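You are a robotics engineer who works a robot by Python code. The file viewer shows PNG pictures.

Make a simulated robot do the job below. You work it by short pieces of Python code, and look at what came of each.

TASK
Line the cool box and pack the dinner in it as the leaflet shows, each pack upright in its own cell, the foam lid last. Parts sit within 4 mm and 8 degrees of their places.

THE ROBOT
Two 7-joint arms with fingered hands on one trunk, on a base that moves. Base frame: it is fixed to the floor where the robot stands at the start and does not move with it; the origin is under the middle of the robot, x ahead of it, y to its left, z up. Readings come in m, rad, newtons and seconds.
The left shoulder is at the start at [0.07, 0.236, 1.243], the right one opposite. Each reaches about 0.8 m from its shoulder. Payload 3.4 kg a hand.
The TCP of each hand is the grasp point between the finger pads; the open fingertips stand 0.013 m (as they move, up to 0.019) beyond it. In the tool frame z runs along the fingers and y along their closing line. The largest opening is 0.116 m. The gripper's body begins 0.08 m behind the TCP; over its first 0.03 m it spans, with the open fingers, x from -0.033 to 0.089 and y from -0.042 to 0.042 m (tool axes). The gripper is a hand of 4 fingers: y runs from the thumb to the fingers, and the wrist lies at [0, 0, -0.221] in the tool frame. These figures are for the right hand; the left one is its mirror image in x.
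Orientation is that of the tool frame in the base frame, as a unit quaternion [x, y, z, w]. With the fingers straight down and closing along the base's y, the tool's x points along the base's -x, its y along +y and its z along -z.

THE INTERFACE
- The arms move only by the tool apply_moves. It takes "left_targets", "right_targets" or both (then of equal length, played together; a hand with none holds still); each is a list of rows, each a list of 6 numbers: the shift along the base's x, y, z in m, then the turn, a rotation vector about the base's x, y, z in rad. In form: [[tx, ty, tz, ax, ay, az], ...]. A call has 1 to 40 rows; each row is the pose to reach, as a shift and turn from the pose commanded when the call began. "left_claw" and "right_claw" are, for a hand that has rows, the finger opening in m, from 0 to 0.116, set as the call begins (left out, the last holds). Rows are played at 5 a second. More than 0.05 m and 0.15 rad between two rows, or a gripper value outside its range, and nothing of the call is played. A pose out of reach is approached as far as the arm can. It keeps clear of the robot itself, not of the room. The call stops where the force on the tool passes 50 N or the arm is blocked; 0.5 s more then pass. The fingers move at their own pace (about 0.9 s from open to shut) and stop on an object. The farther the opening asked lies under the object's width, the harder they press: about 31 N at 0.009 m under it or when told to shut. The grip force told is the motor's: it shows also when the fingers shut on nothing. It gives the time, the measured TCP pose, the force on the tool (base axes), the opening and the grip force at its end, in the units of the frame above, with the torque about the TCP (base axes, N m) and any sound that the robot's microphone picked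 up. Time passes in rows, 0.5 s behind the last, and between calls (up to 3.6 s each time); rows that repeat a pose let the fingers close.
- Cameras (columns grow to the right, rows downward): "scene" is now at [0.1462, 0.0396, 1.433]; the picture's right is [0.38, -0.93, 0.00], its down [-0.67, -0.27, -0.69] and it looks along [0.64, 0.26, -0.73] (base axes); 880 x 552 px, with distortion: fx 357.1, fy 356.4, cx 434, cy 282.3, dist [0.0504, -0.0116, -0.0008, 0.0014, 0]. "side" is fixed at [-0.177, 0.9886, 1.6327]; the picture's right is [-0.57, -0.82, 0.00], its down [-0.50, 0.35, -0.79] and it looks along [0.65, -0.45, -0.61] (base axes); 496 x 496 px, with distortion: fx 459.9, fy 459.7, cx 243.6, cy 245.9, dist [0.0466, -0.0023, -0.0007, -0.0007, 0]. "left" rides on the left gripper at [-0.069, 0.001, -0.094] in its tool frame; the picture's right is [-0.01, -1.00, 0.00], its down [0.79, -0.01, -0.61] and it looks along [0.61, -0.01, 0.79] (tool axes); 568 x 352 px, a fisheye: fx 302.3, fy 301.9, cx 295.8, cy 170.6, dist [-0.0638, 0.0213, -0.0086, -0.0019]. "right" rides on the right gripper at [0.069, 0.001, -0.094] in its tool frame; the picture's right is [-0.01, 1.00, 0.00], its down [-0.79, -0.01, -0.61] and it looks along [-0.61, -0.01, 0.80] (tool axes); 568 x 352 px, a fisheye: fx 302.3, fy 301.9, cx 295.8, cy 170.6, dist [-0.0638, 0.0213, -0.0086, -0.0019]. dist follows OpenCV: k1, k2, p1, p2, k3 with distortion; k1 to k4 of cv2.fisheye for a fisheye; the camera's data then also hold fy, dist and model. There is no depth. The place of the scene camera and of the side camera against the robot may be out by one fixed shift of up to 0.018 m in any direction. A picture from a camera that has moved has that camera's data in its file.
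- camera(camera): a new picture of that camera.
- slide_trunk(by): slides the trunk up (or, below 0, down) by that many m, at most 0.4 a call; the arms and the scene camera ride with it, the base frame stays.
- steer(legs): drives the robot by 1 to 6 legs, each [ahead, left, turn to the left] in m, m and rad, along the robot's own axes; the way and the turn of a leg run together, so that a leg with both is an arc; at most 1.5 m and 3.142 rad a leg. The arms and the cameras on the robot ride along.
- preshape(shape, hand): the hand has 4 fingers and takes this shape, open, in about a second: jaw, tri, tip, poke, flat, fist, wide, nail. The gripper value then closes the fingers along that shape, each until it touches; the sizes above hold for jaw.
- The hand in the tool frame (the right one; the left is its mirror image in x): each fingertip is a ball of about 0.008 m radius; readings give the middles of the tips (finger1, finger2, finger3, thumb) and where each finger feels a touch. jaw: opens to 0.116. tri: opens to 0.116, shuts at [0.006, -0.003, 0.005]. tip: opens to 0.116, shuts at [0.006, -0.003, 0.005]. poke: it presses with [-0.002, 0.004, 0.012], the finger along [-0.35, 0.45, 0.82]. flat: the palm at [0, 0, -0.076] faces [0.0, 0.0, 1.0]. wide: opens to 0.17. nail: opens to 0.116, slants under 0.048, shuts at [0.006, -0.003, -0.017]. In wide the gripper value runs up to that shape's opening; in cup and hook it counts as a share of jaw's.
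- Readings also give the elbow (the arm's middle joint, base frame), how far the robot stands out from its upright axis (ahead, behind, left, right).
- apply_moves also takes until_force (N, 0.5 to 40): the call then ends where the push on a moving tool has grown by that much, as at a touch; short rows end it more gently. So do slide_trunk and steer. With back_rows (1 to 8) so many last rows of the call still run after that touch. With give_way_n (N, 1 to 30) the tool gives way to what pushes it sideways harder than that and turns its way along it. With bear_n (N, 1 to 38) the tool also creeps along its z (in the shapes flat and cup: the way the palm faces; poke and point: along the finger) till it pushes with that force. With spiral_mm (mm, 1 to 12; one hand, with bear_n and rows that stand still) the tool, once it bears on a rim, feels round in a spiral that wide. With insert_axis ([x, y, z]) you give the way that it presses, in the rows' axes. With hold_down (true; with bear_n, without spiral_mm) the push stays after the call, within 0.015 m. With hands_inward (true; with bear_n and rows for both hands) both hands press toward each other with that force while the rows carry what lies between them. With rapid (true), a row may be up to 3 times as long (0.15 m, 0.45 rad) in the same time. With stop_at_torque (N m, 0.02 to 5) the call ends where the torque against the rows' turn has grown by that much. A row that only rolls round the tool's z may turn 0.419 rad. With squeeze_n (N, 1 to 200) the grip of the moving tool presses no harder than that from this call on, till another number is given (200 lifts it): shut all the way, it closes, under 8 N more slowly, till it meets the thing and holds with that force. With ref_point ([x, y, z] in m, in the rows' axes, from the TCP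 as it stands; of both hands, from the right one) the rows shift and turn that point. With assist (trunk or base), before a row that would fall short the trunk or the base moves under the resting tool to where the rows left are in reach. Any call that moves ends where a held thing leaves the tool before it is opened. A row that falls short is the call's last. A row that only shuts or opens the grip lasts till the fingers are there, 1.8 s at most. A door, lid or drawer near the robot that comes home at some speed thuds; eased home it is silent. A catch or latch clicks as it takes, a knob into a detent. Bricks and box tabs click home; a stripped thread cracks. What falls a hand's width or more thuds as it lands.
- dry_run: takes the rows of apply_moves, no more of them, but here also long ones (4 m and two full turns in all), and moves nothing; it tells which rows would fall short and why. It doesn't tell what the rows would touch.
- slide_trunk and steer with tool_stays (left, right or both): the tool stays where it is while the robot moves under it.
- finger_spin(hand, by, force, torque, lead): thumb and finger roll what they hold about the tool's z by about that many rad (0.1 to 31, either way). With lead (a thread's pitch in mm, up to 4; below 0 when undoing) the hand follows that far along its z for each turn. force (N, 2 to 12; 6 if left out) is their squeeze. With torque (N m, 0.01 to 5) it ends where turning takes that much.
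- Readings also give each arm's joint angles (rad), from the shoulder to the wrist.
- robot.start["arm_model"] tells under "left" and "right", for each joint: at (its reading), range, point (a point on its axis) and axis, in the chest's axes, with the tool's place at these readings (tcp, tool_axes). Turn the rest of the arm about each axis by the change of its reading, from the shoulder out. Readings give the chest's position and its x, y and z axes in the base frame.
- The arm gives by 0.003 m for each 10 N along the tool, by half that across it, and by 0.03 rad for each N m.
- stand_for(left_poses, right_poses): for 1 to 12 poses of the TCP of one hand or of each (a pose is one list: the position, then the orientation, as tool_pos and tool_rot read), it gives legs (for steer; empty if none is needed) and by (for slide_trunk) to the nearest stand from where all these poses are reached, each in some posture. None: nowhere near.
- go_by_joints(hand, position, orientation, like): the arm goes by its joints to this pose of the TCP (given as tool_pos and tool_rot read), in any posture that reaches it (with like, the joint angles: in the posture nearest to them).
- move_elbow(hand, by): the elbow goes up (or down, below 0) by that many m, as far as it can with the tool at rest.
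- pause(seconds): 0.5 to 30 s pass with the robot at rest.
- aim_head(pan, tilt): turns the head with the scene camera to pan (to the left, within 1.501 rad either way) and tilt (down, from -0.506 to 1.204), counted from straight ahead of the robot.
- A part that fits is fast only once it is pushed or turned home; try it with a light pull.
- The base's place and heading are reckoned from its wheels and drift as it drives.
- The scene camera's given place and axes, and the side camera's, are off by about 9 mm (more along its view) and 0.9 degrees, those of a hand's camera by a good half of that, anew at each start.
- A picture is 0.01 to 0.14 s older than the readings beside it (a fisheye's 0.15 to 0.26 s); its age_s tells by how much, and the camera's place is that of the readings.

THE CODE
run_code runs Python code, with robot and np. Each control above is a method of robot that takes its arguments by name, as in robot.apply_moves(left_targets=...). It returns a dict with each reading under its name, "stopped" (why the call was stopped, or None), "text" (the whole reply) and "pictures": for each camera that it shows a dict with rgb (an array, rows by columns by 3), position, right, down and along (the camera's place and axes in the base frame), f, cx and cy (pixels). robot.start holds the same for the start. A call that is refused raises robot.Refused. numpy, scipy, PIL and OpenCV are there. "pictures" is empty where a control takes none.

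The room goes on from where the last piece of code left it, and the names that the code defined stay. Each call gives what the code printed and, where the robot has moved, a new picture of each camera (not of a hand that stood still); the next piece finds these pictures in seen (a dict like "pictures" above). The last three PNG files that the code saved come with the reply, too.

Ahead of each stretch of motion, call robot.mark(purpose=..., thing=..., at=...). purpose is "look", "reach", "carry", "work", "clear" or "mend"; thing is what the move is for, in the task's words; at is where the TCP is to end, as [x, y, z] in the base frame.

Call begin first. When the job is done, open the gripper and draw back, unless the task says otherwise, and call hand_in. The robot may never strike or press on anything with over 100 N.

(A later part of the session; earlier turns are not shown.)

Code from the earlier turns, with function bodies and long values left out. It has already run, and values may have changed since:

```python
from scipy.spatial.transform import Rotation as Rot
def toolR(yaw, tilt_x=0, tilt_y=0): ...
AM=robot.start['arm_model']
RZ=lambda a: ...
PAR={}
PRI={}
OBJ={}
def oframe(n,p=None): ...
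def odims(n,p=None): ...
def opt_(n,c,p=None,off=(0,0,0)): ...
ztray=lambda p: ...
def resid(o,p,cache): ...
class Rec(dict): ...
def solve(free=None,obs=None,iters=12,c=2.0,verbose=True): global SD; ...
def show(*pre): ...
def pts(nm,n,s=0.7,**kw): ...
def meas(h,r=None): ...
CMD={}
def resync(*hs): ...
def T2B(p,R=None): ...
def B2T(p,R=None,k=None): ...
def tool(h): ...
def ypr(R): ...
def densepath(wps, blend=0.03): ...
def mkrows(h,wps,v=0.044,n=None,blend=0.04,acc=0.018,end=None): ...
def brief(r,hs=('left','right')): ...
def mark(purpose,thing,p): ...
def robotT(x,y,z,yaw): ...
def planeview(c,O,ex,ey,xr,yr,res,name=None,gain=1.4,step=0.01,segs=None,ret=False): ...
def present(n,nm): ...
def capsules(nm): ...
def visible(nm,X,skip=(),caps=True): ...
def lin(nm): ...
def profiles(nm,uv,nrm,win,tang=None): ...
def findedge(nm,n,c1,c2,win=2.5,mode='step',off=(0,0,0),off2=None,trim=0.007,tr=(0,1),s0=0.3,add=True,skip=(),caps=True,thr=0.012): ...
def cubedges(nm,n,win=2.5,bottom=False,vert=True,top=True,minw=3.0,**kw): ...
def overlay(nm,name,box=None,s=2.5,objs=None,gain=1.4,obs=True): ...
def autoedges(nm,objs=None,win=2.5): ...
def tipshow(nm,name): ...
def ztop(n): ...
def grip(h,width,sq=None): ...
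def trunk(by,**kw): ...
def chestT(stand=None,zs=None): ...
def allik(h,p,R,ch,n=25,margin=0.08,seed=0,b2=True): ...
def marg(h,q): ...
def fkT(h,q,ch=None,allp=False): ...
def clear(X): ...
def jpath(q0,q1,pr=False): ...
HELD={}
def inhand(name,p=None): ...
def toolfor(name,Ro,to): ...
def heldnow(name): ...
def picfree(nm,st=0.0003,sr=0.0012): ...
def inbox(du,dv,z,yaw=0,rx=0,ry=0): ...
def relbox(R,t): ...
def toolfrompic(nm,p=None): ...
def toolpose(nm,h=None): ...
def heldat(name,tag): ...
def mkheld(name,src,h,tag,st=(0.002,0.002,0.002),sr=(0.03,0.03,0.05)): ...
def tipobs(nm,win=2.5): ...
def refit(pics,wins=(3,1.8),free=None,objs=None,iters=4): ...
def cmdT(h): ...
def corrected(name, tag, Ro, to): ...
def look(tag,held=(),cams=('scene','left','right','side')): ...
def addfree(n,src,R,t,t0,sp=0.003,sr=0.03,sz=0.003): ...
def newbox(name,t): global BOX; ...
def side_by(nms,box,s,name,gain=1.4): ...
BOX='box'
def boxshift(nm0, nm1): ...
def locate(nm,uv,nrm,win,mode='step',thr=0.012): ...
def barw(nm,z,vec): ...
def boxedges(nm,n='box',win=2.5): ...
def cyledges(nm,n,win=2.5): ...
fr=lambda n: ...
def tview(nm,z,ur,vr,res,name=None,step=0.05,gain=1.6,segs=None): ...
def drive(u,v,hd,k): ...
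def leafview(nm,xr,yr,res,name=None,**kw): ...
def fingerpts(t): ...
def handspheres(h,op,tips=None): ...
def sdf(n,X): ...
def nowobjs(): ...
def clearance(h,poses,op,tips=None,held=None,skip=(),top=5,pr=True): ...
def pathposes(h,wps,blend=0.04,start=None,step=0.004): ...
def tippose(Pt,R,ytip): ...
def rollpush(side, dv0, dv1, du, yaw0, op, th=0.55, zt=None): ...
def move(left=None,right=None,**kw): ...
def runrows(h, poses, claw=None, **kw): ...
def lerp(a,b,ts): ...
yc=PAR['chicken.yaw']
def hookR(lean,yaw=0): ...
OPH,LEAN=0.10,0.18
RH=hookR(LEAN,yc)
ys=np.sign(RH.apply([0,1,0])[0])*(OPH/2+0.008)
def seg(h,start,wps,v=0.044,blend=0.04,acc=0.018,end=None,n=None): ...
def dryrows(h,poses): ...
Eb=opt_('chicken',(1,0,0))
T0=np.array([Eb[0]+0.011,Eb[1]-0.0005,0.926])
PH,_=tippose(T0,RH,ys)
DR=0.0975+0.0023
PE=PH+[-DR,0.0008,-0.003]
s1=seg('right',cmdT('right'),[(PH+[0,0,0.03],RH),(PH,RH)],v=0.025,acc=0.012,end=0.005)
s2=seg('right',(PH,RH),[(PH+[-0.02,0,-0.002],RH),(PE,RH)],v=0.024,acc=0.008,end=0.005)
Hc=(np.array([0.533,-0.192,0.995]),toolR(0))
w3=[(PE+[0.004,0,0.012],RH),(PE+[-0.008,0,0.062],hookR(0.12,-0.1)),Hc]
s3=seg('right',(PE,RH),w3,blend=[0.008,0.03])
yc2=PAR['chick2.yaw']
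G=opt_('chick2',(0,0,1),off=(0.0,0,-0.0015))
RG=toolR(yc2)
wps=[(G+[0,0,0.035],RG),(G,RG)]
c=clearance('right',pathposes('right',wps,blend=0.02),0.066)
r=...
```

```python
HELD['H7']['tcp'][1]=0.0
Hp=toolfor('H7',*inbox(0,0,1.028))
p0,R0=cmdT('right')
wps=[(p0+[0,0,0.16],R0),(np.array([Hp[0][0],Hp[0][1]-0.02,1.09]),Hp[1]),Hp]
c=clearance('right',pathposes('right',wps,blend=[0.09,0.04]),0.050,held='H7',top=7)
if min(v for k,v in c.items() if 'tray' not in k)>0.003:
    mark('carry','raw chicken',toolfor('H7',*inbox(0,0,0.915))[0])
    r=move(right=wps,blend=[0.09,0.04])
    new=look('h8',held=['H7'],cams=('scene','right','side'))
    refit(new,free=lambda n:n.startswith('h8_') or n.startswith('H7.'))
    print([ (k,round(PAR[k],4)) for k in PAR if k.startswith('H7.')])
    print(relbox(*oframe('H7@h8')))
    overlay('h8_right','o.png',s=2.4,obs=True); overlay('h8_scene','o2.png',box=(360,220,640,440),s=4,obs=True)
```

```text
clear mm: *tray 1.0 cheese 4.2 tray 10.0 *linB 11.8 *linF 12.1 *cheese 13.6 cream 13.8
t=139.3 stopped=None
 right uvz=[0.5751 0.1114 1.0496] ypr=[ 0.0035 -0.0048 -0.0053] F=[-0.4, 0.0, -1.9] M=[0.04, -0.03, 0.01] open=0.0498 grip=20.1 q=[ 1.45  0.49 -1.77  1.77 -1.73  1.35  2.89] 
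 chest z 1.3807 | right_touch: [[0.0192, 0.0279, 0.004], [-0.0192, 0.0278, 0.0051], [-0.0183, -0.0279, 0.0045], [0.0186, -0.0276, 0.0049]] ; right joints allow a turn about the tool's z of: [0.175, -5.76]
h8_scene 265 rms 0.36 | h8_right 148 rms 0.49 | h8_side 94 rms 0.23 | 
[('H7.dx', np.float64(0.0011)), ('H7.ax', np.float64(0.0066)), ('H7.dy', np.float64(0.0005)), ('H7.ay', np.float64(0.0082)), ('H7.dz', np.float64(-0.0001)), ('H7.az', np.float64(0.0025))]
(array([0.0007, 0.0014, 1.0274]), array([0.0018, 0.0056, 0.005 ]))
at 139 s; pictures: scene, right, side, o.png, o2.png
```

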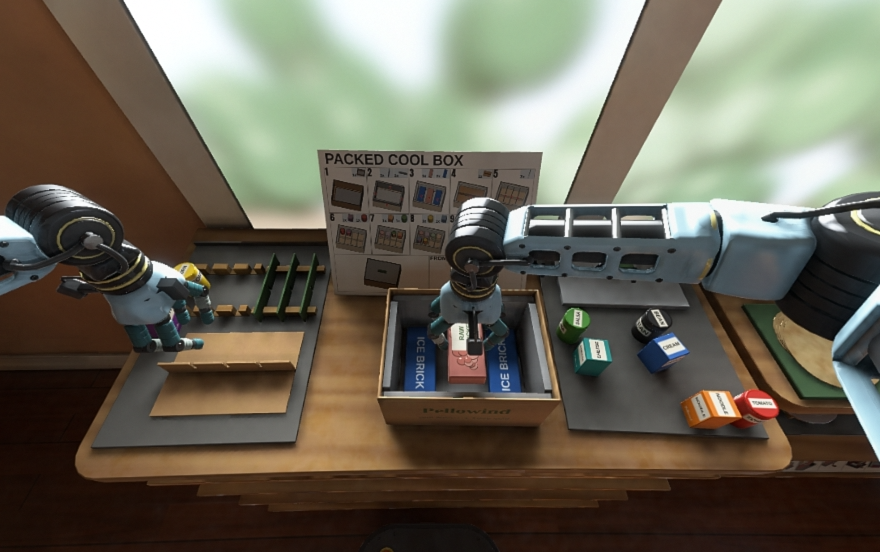

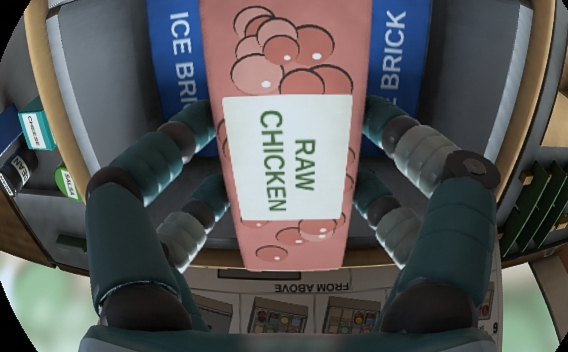

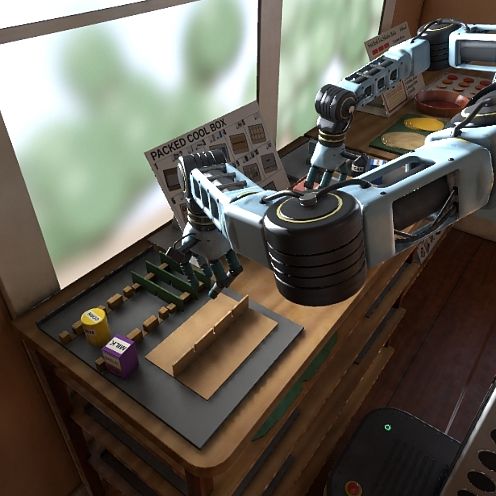

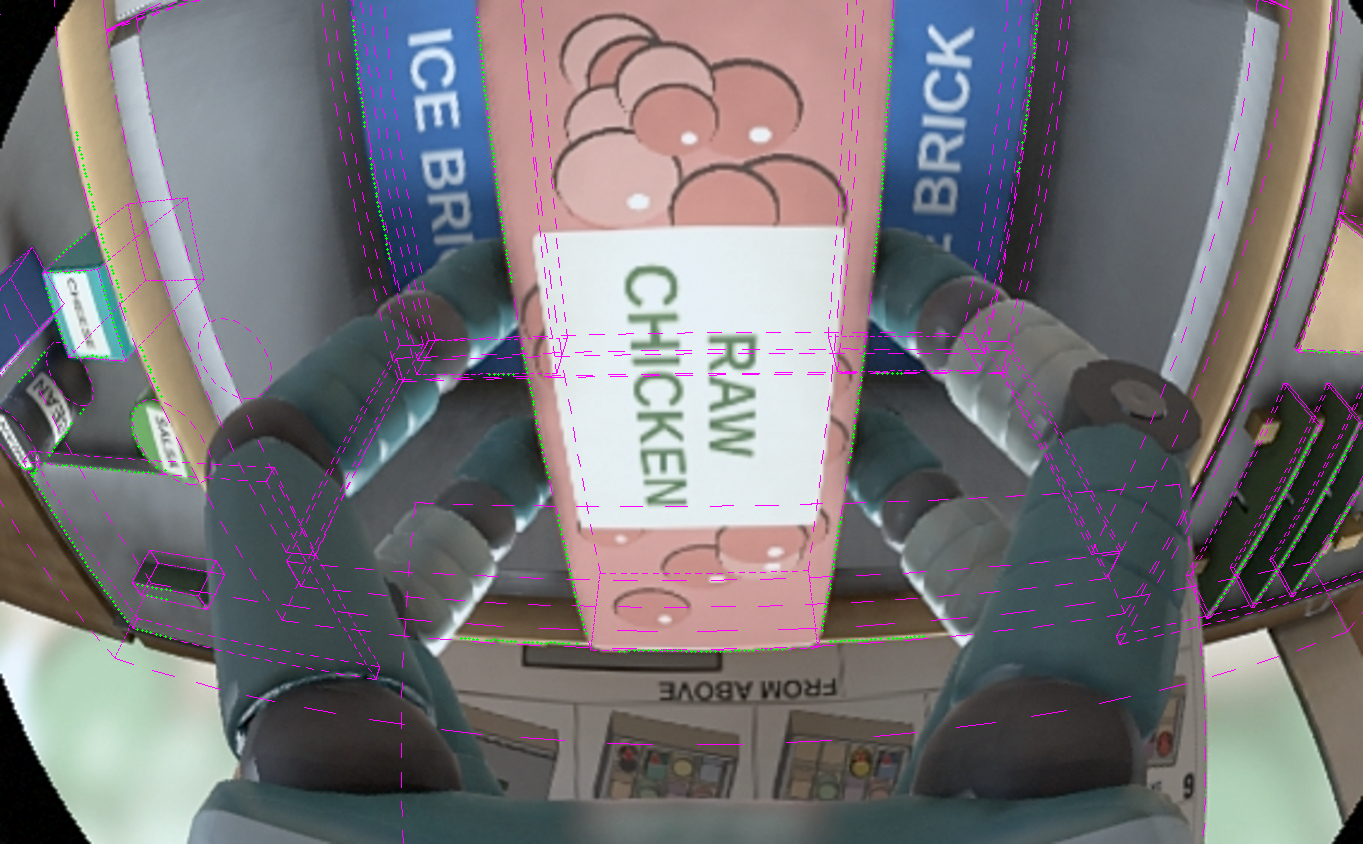

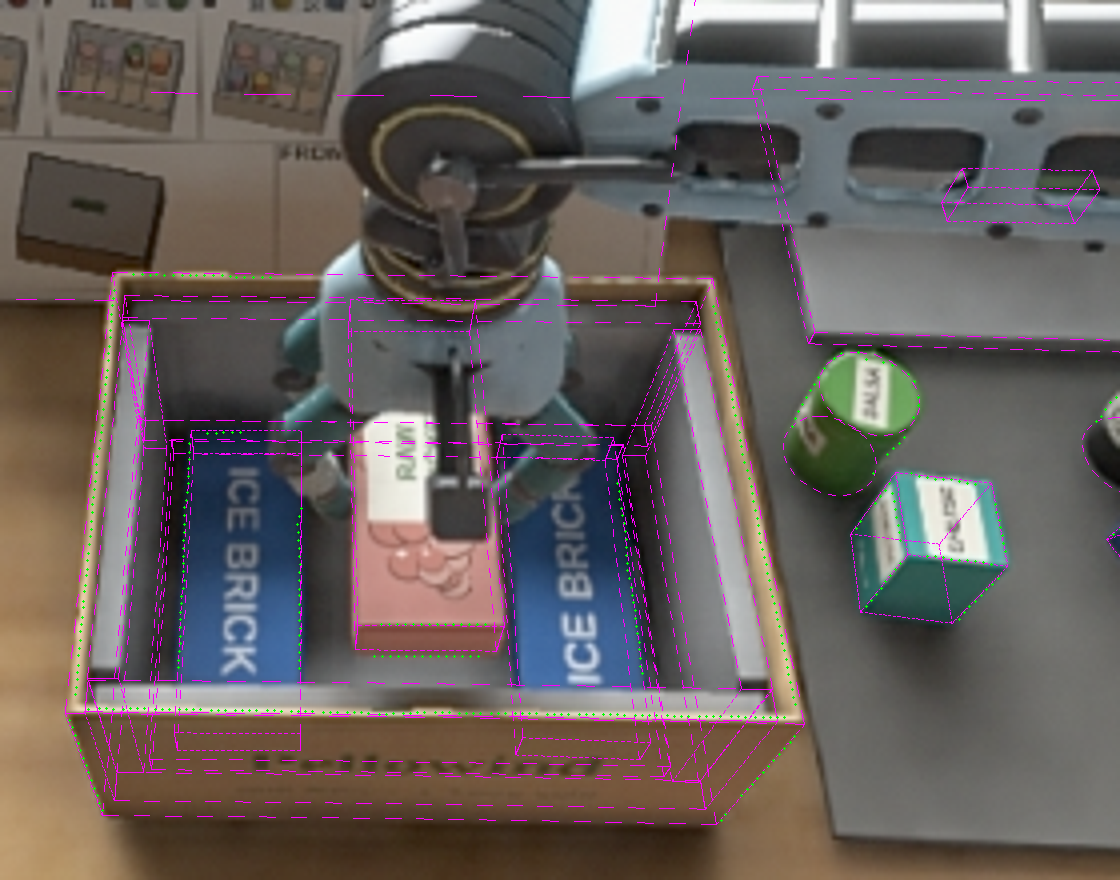

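```python
D=corrected('H7','h8',*inbox(0.0004,0.0003,0.915)); U=corrected('H7','h8',*inbox(0.0004,0.0003,1.012))
Dh=(D[0]+[0,0,0.005],D[1])
clearance('right',pathposes('right',[U,D]),0.050,held='H7',top=8); clearance('right',[D],0.059)
mark('carry','raw chicken',D[0])
r=move(right=[U,Dh],v=0.035,acc=0.014,end=0.008,blend=0.01)
if not r['stopped']:
    r=move(right=[(D[0]-[0,0,0.004],D[1])],v=0.004,until_force=2.5)
    new=look('d8',held=['H7'],cams=('scene','right'))
    refit(new,free=lambda n:n.startswith('d8_') or n.startswith('H7.'))
    print(relbox(*oframe('H7@d8')), cmdT('right')[0],D[0])
    overlay('d8_right','o.png',s=2.4,obs=True,gain=2)
```

```text
clear mm: *floor 0.1 iceR 1.4 iceL 3.3 box 5.2 *tray 7.6 floor 9.1 *linB 9.3 *linF 9.9
  clear mm: iceR -1.9 iceL 0.2 box 5.2 floor 9.1 linF 10.0
t=141.0 stopped=None
 right uvz=[0.5753 0.1084 0.9426] ypr=[-0.0044  0.0028 -0.0085] F=[-0.6, 0.5, -2.2] M=[0.03, 0.0, 0.01] open=0.0498 grip=20.8 q=[ 1.25  0.4  -1.86  1.57 -1.89  1.18  2.86] 
 chest z 1.3807 | right_touch: [[0.0192, 0.0282, 0.0039], [-0.0199, 0.0278, 0.0056], [-0.0194, -0.0287, 0.0047], [0.0188, -0.0271, 0.0036]] ; right joints allow a turn about the tool's z of: [0.175, -5.76]
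t=142.2 stopped=stopped in row 3 (right hand): the force on the tool changed by as much as was asked; the commanded pose now lies on the row's line, as far along as the tool got
 right uvz=[0.5742 0.1084 0.9381] ypr=[-0.0024  0.0031 -0.0065] F=[-0.7, -0.1, -0.8] M=[0.05, 0.0, 0.01] open=0.0501 grip=20.0 q=[ 1.24  0.4  -1.86  1.56 -1.9   1.17  2.86] 
 chest z 1.3806 | right_touch: [[0.0191, 0.0279, 0.0052], [-0.0195, 0.0282, 0.0049], [-0.0191, -0.028, 0.0045], [0.0185, -0.0282, 0.004]] ; right joints allow a turn about the tool's z of: [0.175, -5.76] ; stopped in row 3 (right hand): the force on the tool changed by as much as was asked; the commanded pose now lies on the row's line, as far along as the tool got
d8_scene 173 rms 0.21 | d8_right 42 rms 0.42 | 
(array([ 0.0009, -0.0003,  0.9147]), array([-0.0038,  0.0039, -0.0061])) [0.5751 0.1076 0.9381] [0.5751 0.1076 0.9373]
at 142 s; pictures: scene, right, side, o.png
```

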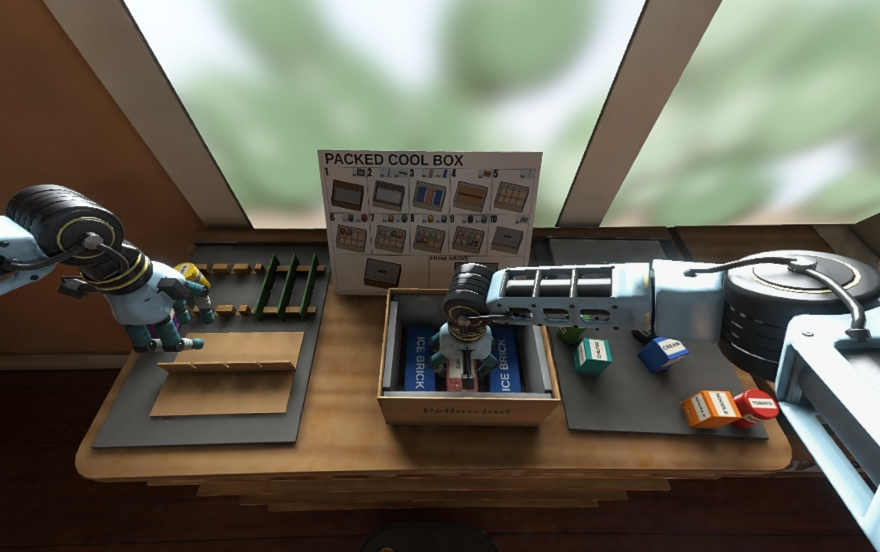

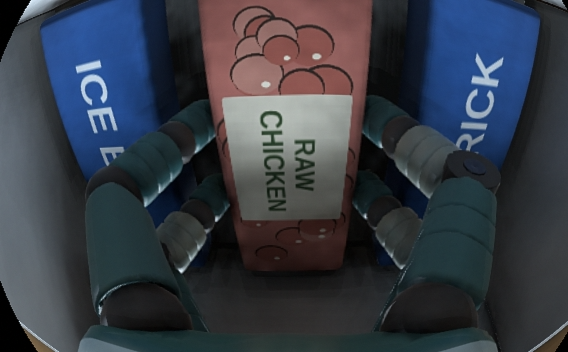

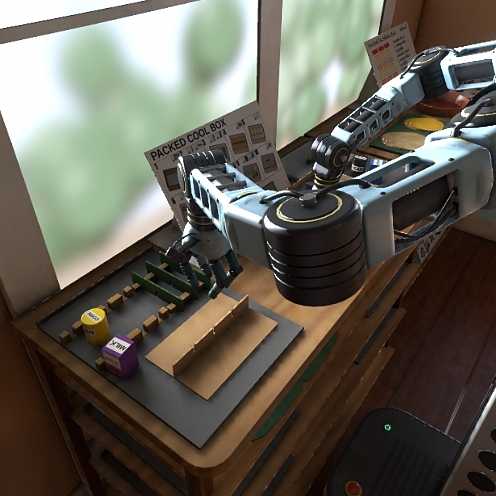

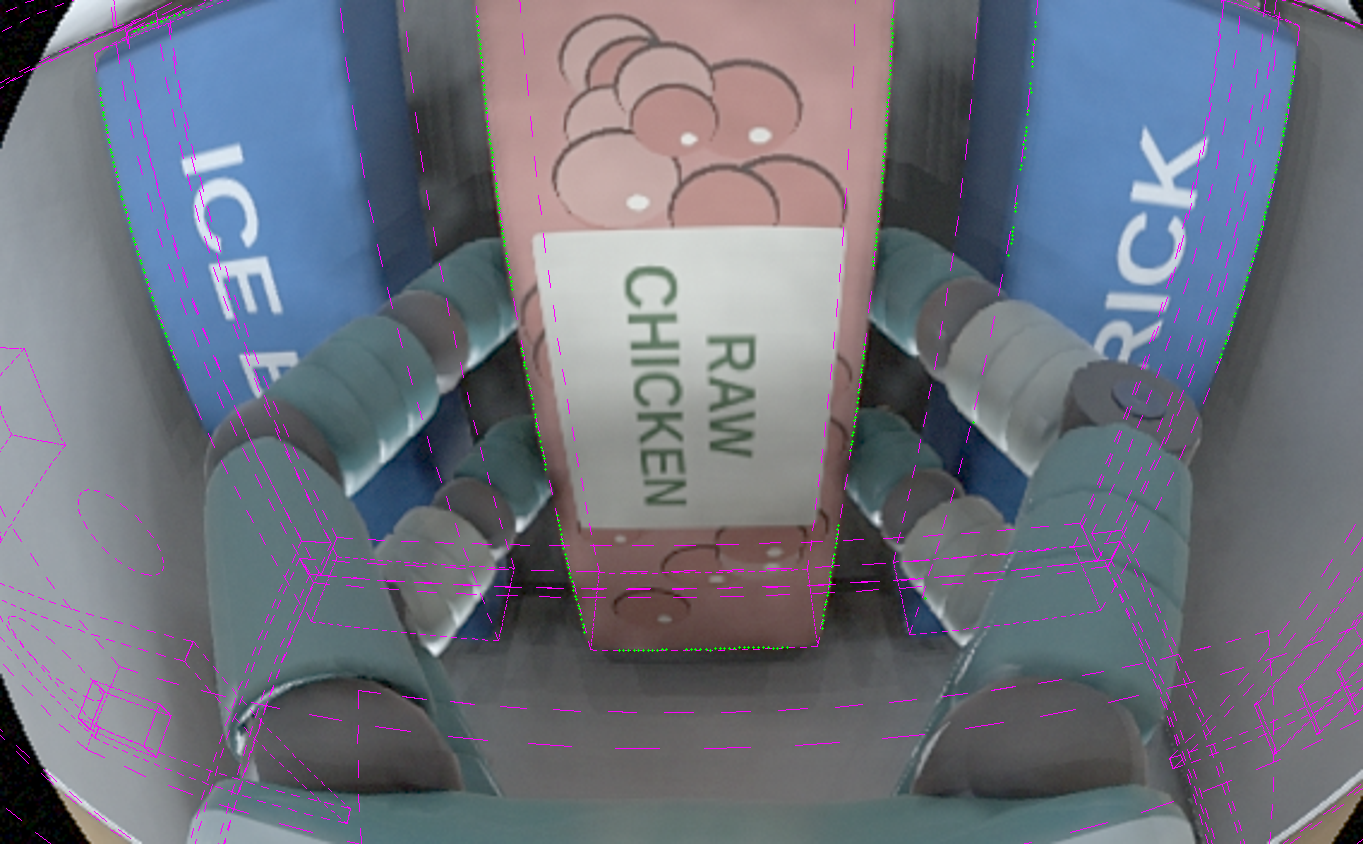

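```python
chn=chestT(); print(chn[0],Rot.from_matrix(chn[1]).as_euler('xyz'))
print(np.round(AM['left']['range'],2).tolist())
def reach(h,p,R,zs,q0=None,st=None):
    cp=chn[0].copy(); cp[2]=zs; cR=chn[1]
    if st is not None: cp,cR=chestT(st,zs)
    Q=allik(h,p,R,(cp,cR),n=12,margin=0.05)
    if not len(Q): return None
    return Q
def leanR(yaw,lean,az=np.pi):
    # wrist leans by 'lean' toward azimuth az (pi: toward the robot)
    return Rot.from_rotvec(lean*np.array([-np.sin(az),np.cos(az),0]))*toolR(yaw)
bu,bv=oframe(BOX)[1][:2]
T={'rib':((0.569,0.537,0.935),toolR(1.59)),'shH':((bu,bv,1.075),toolR(np.pi/2)),'shD':((bu,bv,0.967),toolR(np.pi/2)),
 'div1':((0.751,0.52,0.94),toolR(0.02)),'div1H':((0.72,0.52,1.0),toolR(0.02)),'div3':((0.753,0.43,0.94),toolR(0.02)),
 'dR':((bu,bv-0.0575,0.975),toolR(0)),'dRH':((bu,bv-0.0575,1.075),toolR(0)),'dM':((bu,bv,0.975),toolR(0)),'dMH':((bu,bv,1.075),toolR(0))}
for k,(p,R) in T.items():
    s=k
    for zs in(1.38,1.33,1.30,1.27):
        Q=reach('left',p,R,zs)
        s+=' | %s'%('none' if Q is None else '%d q2max %.2f q4 %.2f q7 %.2f'%(len(Q),Q[:,1].max(),Q[0,3],Q[np.argmax(Q[:,1]),6]))
    print(s)
```

```text
[0.1495 0.169  1.3806] [-0.0011  0.0028  0.0112]
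[[-1.15, 2.97], [-0.4, 2.57], [-2.57, 2.57], [0.03, 2.51], [-2.86, 2.86], [-2.01, 2.01], [-3.0, 3.0]]
rib | 11 q2max 1.16 q4 1.62 q7 0.54 | 11 q2max 1.24 q4 1.74 q7 0.56 | 11 q2max 1.28 q4 1.80 q7 0.56 | 11 q2max 1.31 q4 1.84 q7 0.56
shH | 11 q2max 0.07 q4 1.43 q7 1.37 | 11 q2max 0.08 q4 1.47 q7 1.38 | 11 q2max 0.08 q4 1.47 q7 1.38 | 11 q2max 0.08 q4 1.47 q7 1.38
shD | 11 q2max -0.00 q4 1.23 q7 1.30 | 11 q2max 0.04 q4 1.35 q7 1.34 | 11 q2max 0.06 q4 1.39 q7 1.35 | 11 q2max 0.07 q4 1.43 q7 1.37
div1 | none | 12 q2max 0.45 q4 0.49 q7 -1.52 | 12 q2max 0.53 q4 0.64 q7 -1.45 | 11 q2max 0.58 q4 0.74 q7 -1.41
div1H | 12 q2max 0.69 q4 0.93 q7 -1.32 | 11 q2max 0.75 q4 1.04 q7 -1.27 | 11 q2max 0.78 q4 1.08 q7 -1.26 | 11 q2max 0.80 q4 1.11 q7 -1.25
div3 | none | 12 q2max 0.38 q4 0.66 q7 -1.27 | 12 q2max 0.44 q4 0.77 q7 -1.22 | 12 q2max 0.48 q4 0.85 q7 -1.19
dR | 12 q2max -0.22 q4 0.97 q7 -0.33 | 12 q2max -0.18 q4 1.10 q7 -0.27 | 12 q2max -0.16 q4 1.15 q7 -0.25 | 12 q2max -0.15 q4 1.19 q7 -0.24
dRH | 12 q2max -0.15 q4 1.18 q7 -0.24 | 12 q2max -0.14 q4 1.22 q7 -0.22 | 12 q2max -0.14 q4 1.23 q7 -0.22 | 12 q2max -0.14 q4 1.22 q7 -0.22
dM | 12 q2max 0.02 q4 1.25 q7 -0.30 | 12 q2max 0.05 q4 1.36 q7 -0.26 | 12 q2max 0.06 q4 1.41 q7 -0.24 | 12 q2max 0.07 q4 1.44 q7 -0.21
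dMH | 12 q2max 0.07 q4 1.43 q7 -0.21 | 12 q2max 0.08 q4 1.47 q7 -0.20 | 12 q2max 0.08 q4 1.47 q7 -0.19 | 12 q2max 0.08 q4 1.47 q7 -0.19
at 142 s; pictures: none, as the robot has not moved
```

```python
def packgrip(kind,w,top,cu,cv,az,lean,dtop,yawsel):
    # tool pose for an upright pack at (cu,cv), top height 'top'; wrist leans toward azimuth az; closing line along az
    W=w+0.013 if kind=='box' else 2*np.sqrt((w/2+0.0065)**2-0.019**2)
    R=leanR(az+yawsel*np.pi/2,lean,az)
    mid=np.array([cu,cv,top-dtop-W/2*np.tan(lean)])
    return mid-R.apply([0,0,0.005]),R,W/np.cos(lean)-0.016
for kind,w,hh in(('box',0.042,0.065),('cyl',0.046,0.062)):
  for lean in(0.12,0.16,0.2,0.24,0.28):
    s='%s %.2f'%(kind,lean)
    for dtop in(0.006,0.009,0.012):
        out=[]
        for du,dv,az in((0.041,0.086,np.pi),(-0.041,-0.086,0)):
            p,R,op=packgrip(kind,w,0.943+hh,bu+du,bv+dv,az,lean,dtop,-1 if az else 1)
            for o in(op,op+0.008):
                c=clearance('right',[(p,R)],o,pr=False); k=min(c,key=c.get); out.append('%s %.1f'%(k,c[k]*1000))
        s+=' | d%.0f op %.3f '%(dtop*1000,op)+', '.join(out)
    print(s)
```

```text
box 0.12 | d6 op 0.039 linB -3.4, linB -5.9, linF -3.6, linF -5.7 | d9 op 0.039 linB -4.6, linB -6.9, linF -4.7, linF -6.9 | d12 op 0.039 linB -5.8, linB -7.8, linF -5.9, linF -8.0
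box 0.16 | d6 op 0.040 linB -2.4, linB -4.9, linF -2.6, linF -4.9 | d9 op 0.040 linB -3.6, linB -5.8, linF -3.7, linF -5.9 | d12 op 0.040 linB -4.7, linB -6.6, linF -4.7, linF -6.9
box 0.20 | d6 op 0.040 linB -1.5, linB -3.9, linF -1.7, linF -4.0 | d9 op 0.040 linB -2.5, linB -4.7, linF -2.6, linF -5.0 | d12 op 0.040 linB -3.5, linB -5.3, linF -3.5, linF -5.8
box 0.24 | d6 op 0.041 linB -0.6, linB -2.9, linF -0.7, linF -3.2 | d9 op 0.041 linB -1.4, linB -3.5, linF -1.5, linF -3.9 | d12 op 0.041 linB -2.3, linB -4.2, linF -2.3, linF -4.6
box 0.28 | d6 op 0.041 linB 0.4, linB -1.8, linF 0.2, linF -2.3 | d9 op 0.041 linB -0.3, linB -2.5, linF -0.5, linF -2.9 | d12 op 0.041 linB -1.0, linB -3.1, linF -1.1, linF -3.4
cyl 0.12 | d6 op 0.029 linB -1.8, linB -3.8, linF -1.7, linF -4.0 | d9 op 0.029 linB -3.2, linB -5.1, linF -3.0, linF -5.2 | d12 op 0.029 linB -4.5, linB -6.4, linF -4.2, linF -6.3
cyl 0.16 | d6 op 0.030 linB -0.7, linB -2.8, linF -0.5, linF -2.8 | d9 op 0.030 linB -1.9, linB -3.9, linF -1.7, linF -3.9 | d12 op 0.030 linB -3.1, linB -5.0, linF -3.0, linF -4.9
cyl 0.20 | d6 op 0.030 linB 0.5, linB -1.6, linF 0.6, linF -1.7 | d9 op 0.030 linB -0.6, linB -2.6, linF -0.5, linF -2.6 | d12 op 0.030 linB -1.7, linB -3.6, linF -1.6, linF -3.5
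cyl 0.24 | d6 op 0.030 linB 1.7, linB -0.5, linF 1.7, linF -0.5 | d9 op 0.030 linB 0.8, linB -1.4, linF 0.7, linF -1.4 | d12 op 0.030 linB -0.2, linB -2.2, linF -0.3, linF -2.3
cyl 0.28 | d6 op 0.031 linL 2.1, linB 0.7, linR 2.4, linF 0.5 | d9 op 0.031 linL 2.1, linB -0.1, linF 1.9, linF -0.2 | d12 op 0.031 linB 1.3, linB -0.8, linF 1.0, linF -1.0
at 142 s; pictures: none, as the robot has not moved
```

```python
R_,t_=oframe('H7@d8')
tu,tv=PAR['tomato.u'],PAR['tomato.v']
Gt,Rt,opt=packgrip('cyl',0.046,ztop('tomato'),tu,tv,np.pi,0.3,0.007,-1); print(Gt,ypr(Rt),opt)
p0,R0=cmdT('right')
wps=[(p0+[0,0.001,0.012],R0),(p0+[0.002,0.001,0.13],R0),(np.array([0.55,-0.12,1.13]),leanR(0.7,0.12)),(Gt+[0,0,0.16],Rt)]
bl=[0.005,0.05,0.1]
clearance('right',pathposes('right',wps,blend=bl),0.057)
r=move(right=wps,blend=bl,dry=True)
if 'every row is in reach' in r['text']:
    mark('clear','raw chicken',wps[-1][0])
    r=move(right=wps,blend=bl,rclaw=0.057,acc=0.012)
    addfree('chickB','chicken',R_,t_,r['clock']-0.1,sz=0.0005); PRI['chickB.rx']=(0,0.003); PRI['chickB.ry']=(0,0.003)
    new=look('c8',cams=('scene','left','right','side'))
    refit(new,free=lambda n:n.startswith('c8_') or n.split('.')[0] in('chickB',))
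    print(relbox(*oframe('chickB')))
    overlay('c8_scene','o2.png',box=(370,270,580,440),s=6,obs=True,gain=2,objs=['box','iceL','iceR','chickB']); overlay('c8_left','o.png',s=2.4,obs=True)
```

```text
[ 0.4999 -0.3651  0.9602] [ 1.5708  0.2955 -0.    ] 0.03124318279405007
  clear mm: iceR -0.8 iceL 1.2 box 5.7 floor 9.9 linF 10.8
17 rows: every row is in reach
right fingertips at the last pose, as now bent (base frame): [[0.563, -0.232, 1.106], [0.552, -0.196, 1.105], [0.613, -0.178, 1.125], [0.624, -0.214, 1.126]]
t=146.5 stopped=None
 right uvz=[ 0.4994 -0.3653  1.12  ] ypr=[1.5691 0.2998 0.0001] F=[-0.5, 0.3, -0.8] M=[0.02, -0.03, -0.03] open=0.0561 grip=0.0 q=[ 1.58  2.01 -1.72  1.97 -1.62  1.15 -0.03] 
 chest z 1.3757 | right joints allow a turn about the tool's z of: [2.967, -2.967]
c8_scene 291 rms 0.32 | c8_left 83 rms 0.32 | c8_right 183 rms 0.59 | c8_side 106 rms 0.23 | 
(array([ 0.0007, -0.0007,  0.9147]), array([ 0.0001,  0.    , -0.0041]))
at 146 s; pictures: scene, right, side, o2.png, o.png
```

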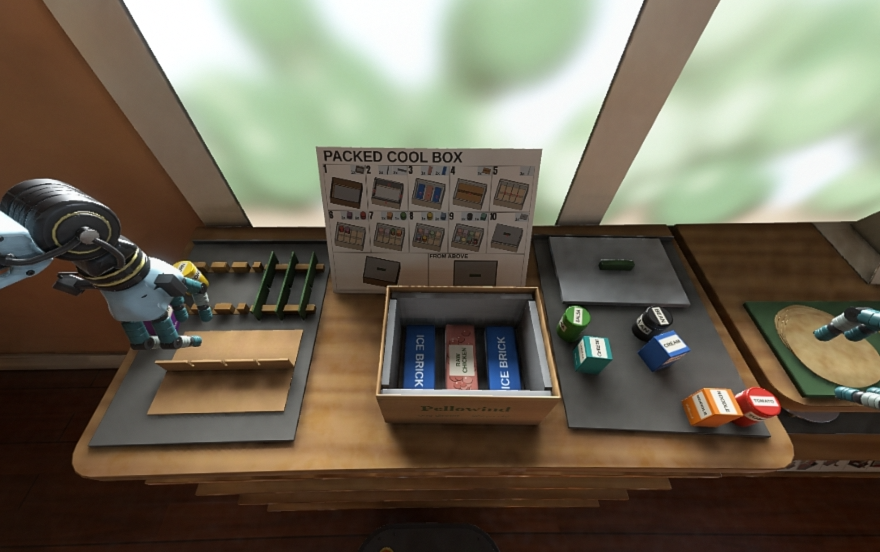

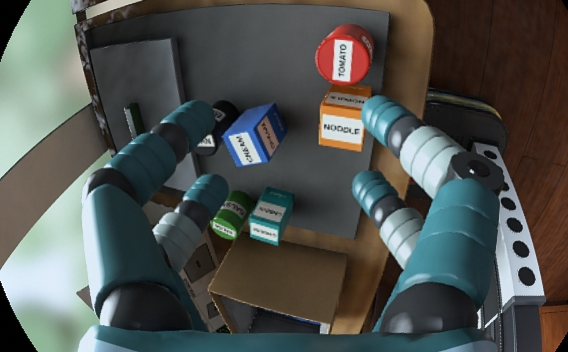

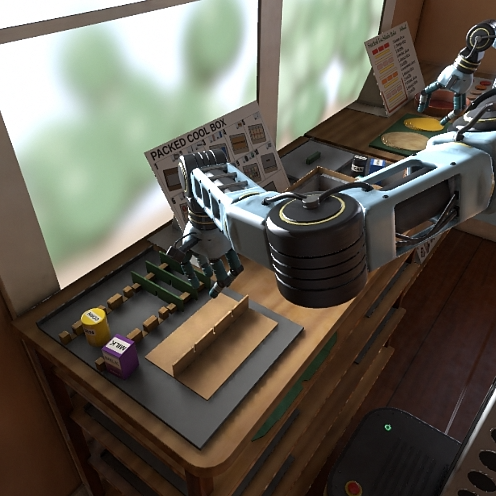

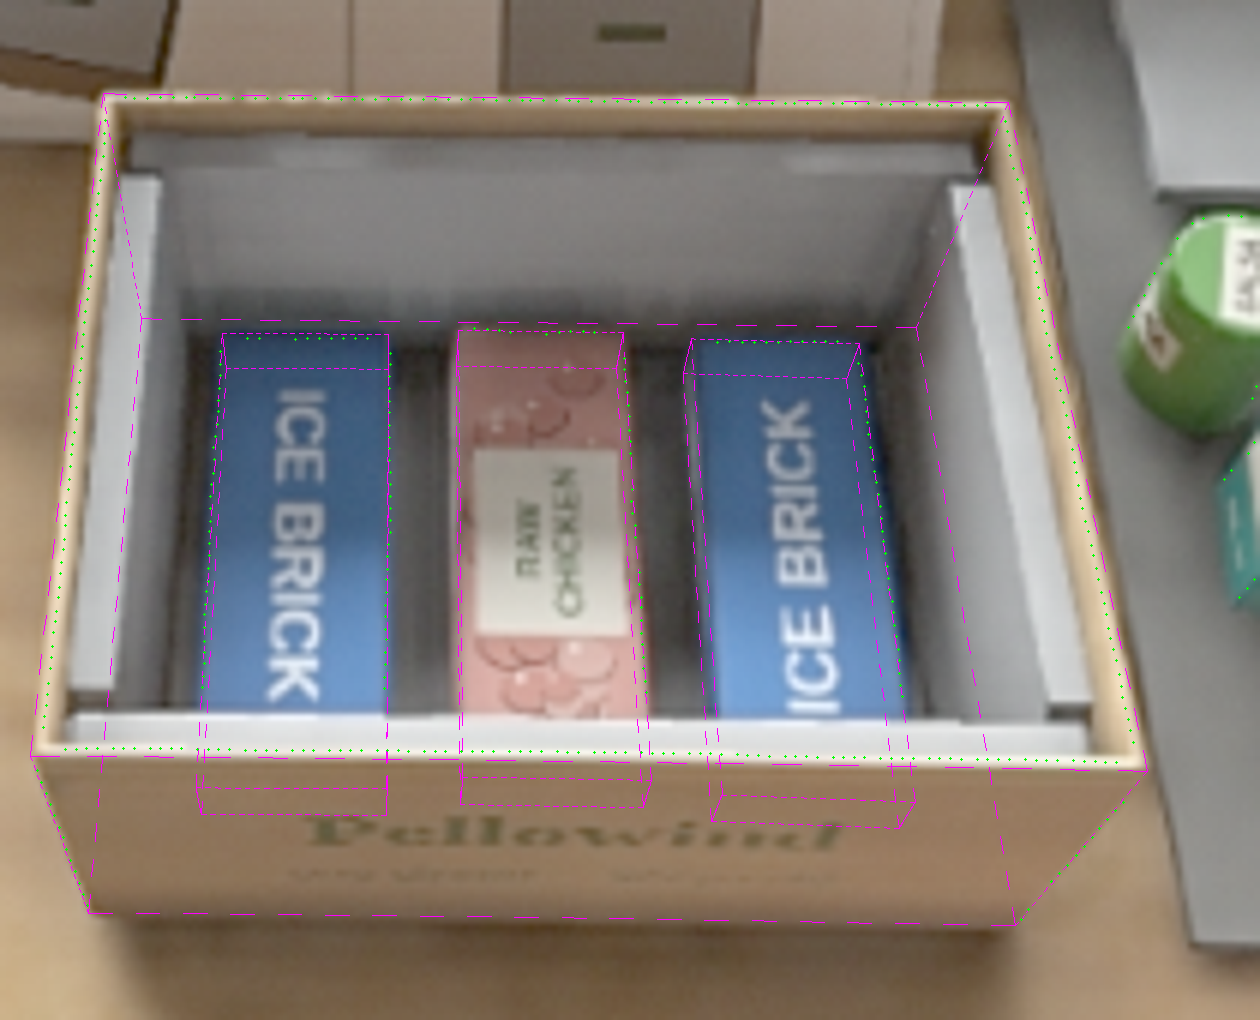

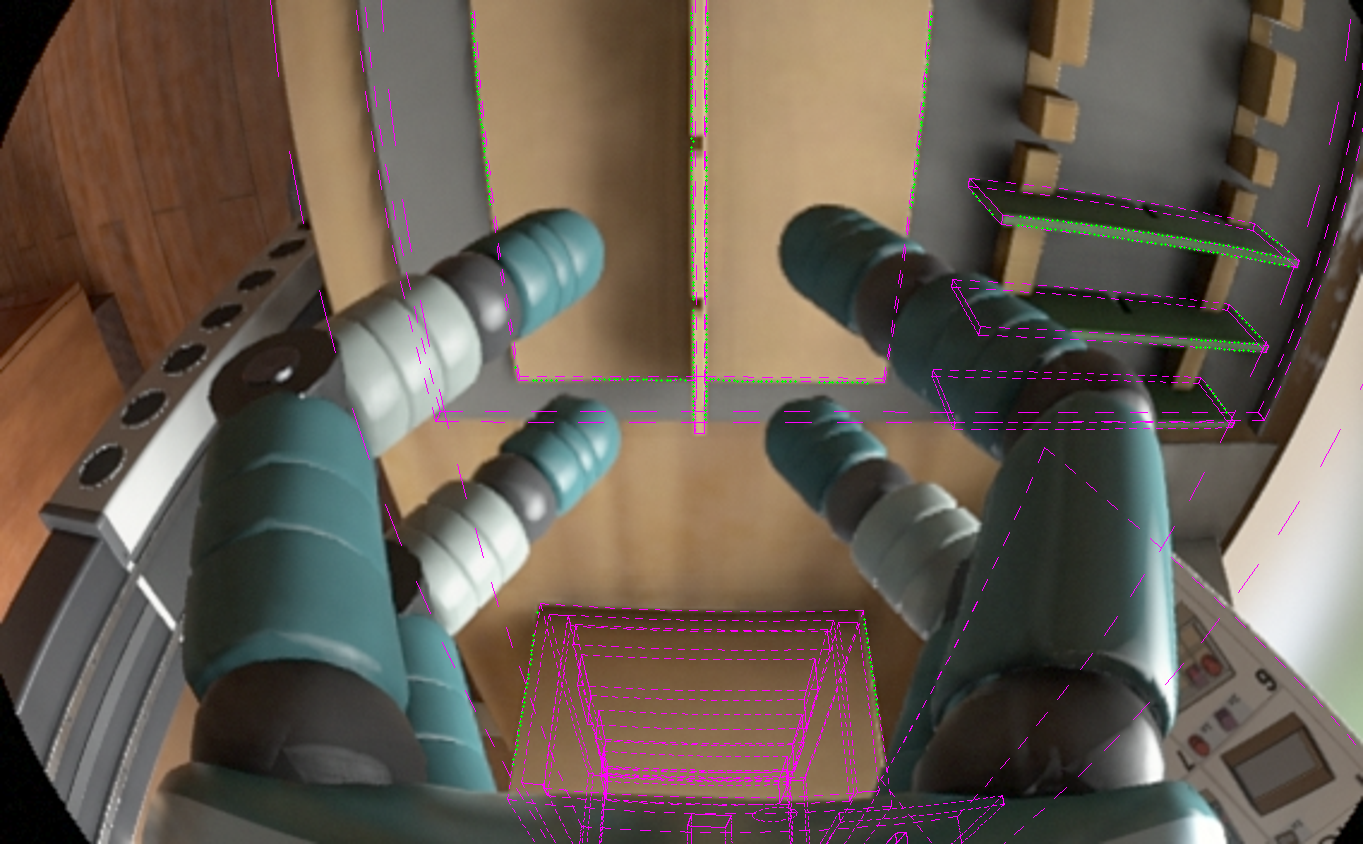

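```python
for n in('linB','linF','linL','linR'):
    print(n,OBJ[n].get('noedge'),np.round(odims(n),4),[np.round(relbox(np.eye(3),opt_(n,c))[0],4).tolist() for c in((-1,-1,1),(1,-1,1),(-1,1,1),(1,1,1),(-1,-1,0),(1,1,0))])
L4=['linB','linF','linL','linR']
overlay('c8_scene','o2.png',box=(370,275,570,410),s=7,obs=False,gain=1.5,objs=L4); overlay('h8_right','o.png',s=2.4,obs=False,objs=L4+['box'],gain=1.7); overlay('h7_right','o3.png',s=2.4,obs=False,objs=L4+['box'],gain=1.7)
```

```text
linB True [0.0121 0.2599 0.1168] [[0.0831, -0.1296, 1.022], [0.0952, -0.1296, 1.0221], [0.083, 0.1303, 1.0217], [0.0951, 0.1303, 1.0218], [0.0846, -0.1297, 0.9052], [0.0965, 0.1302, 0.905]]
linF True [0.0121 0.2599 0.1168] [[-0.0945, -0.13, 1.0203], [-0.0825, -0.13, 1.0203], [-0.0945, 0.13, 1.0203], [-0.0825, 0.13, 1.0203], [-0.0945, -0.13, 0.9035], [-0.0825, 0.13, 0.9035]]
linL True [0.1635 0.0119 0.1191] [[-0.0823, 0.118, 1.0222], [0.0812, 0.1182, 1.0222], [-0.0824, 0.1299, 1.0222], [0.0812, 0.13, 1.0222], [-0.0823, 0.118, 0.9031], [0.0812, 0.13, 0.9031]]
linR True [0.1635 0.0119 0.1191] [[-0.0822, -0.1307, 1.0196], [0.0813, -0.13, 1.0196], [-0.0822, -0.1188, 1.0197], [0.0813, -0.1181, 1.0197], [-0.0822, -0.13, 0.9005], [0.0813, -0.1173, 0.9006]]
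at 146 s; pictures: o2.png, o.png, o3.png
```

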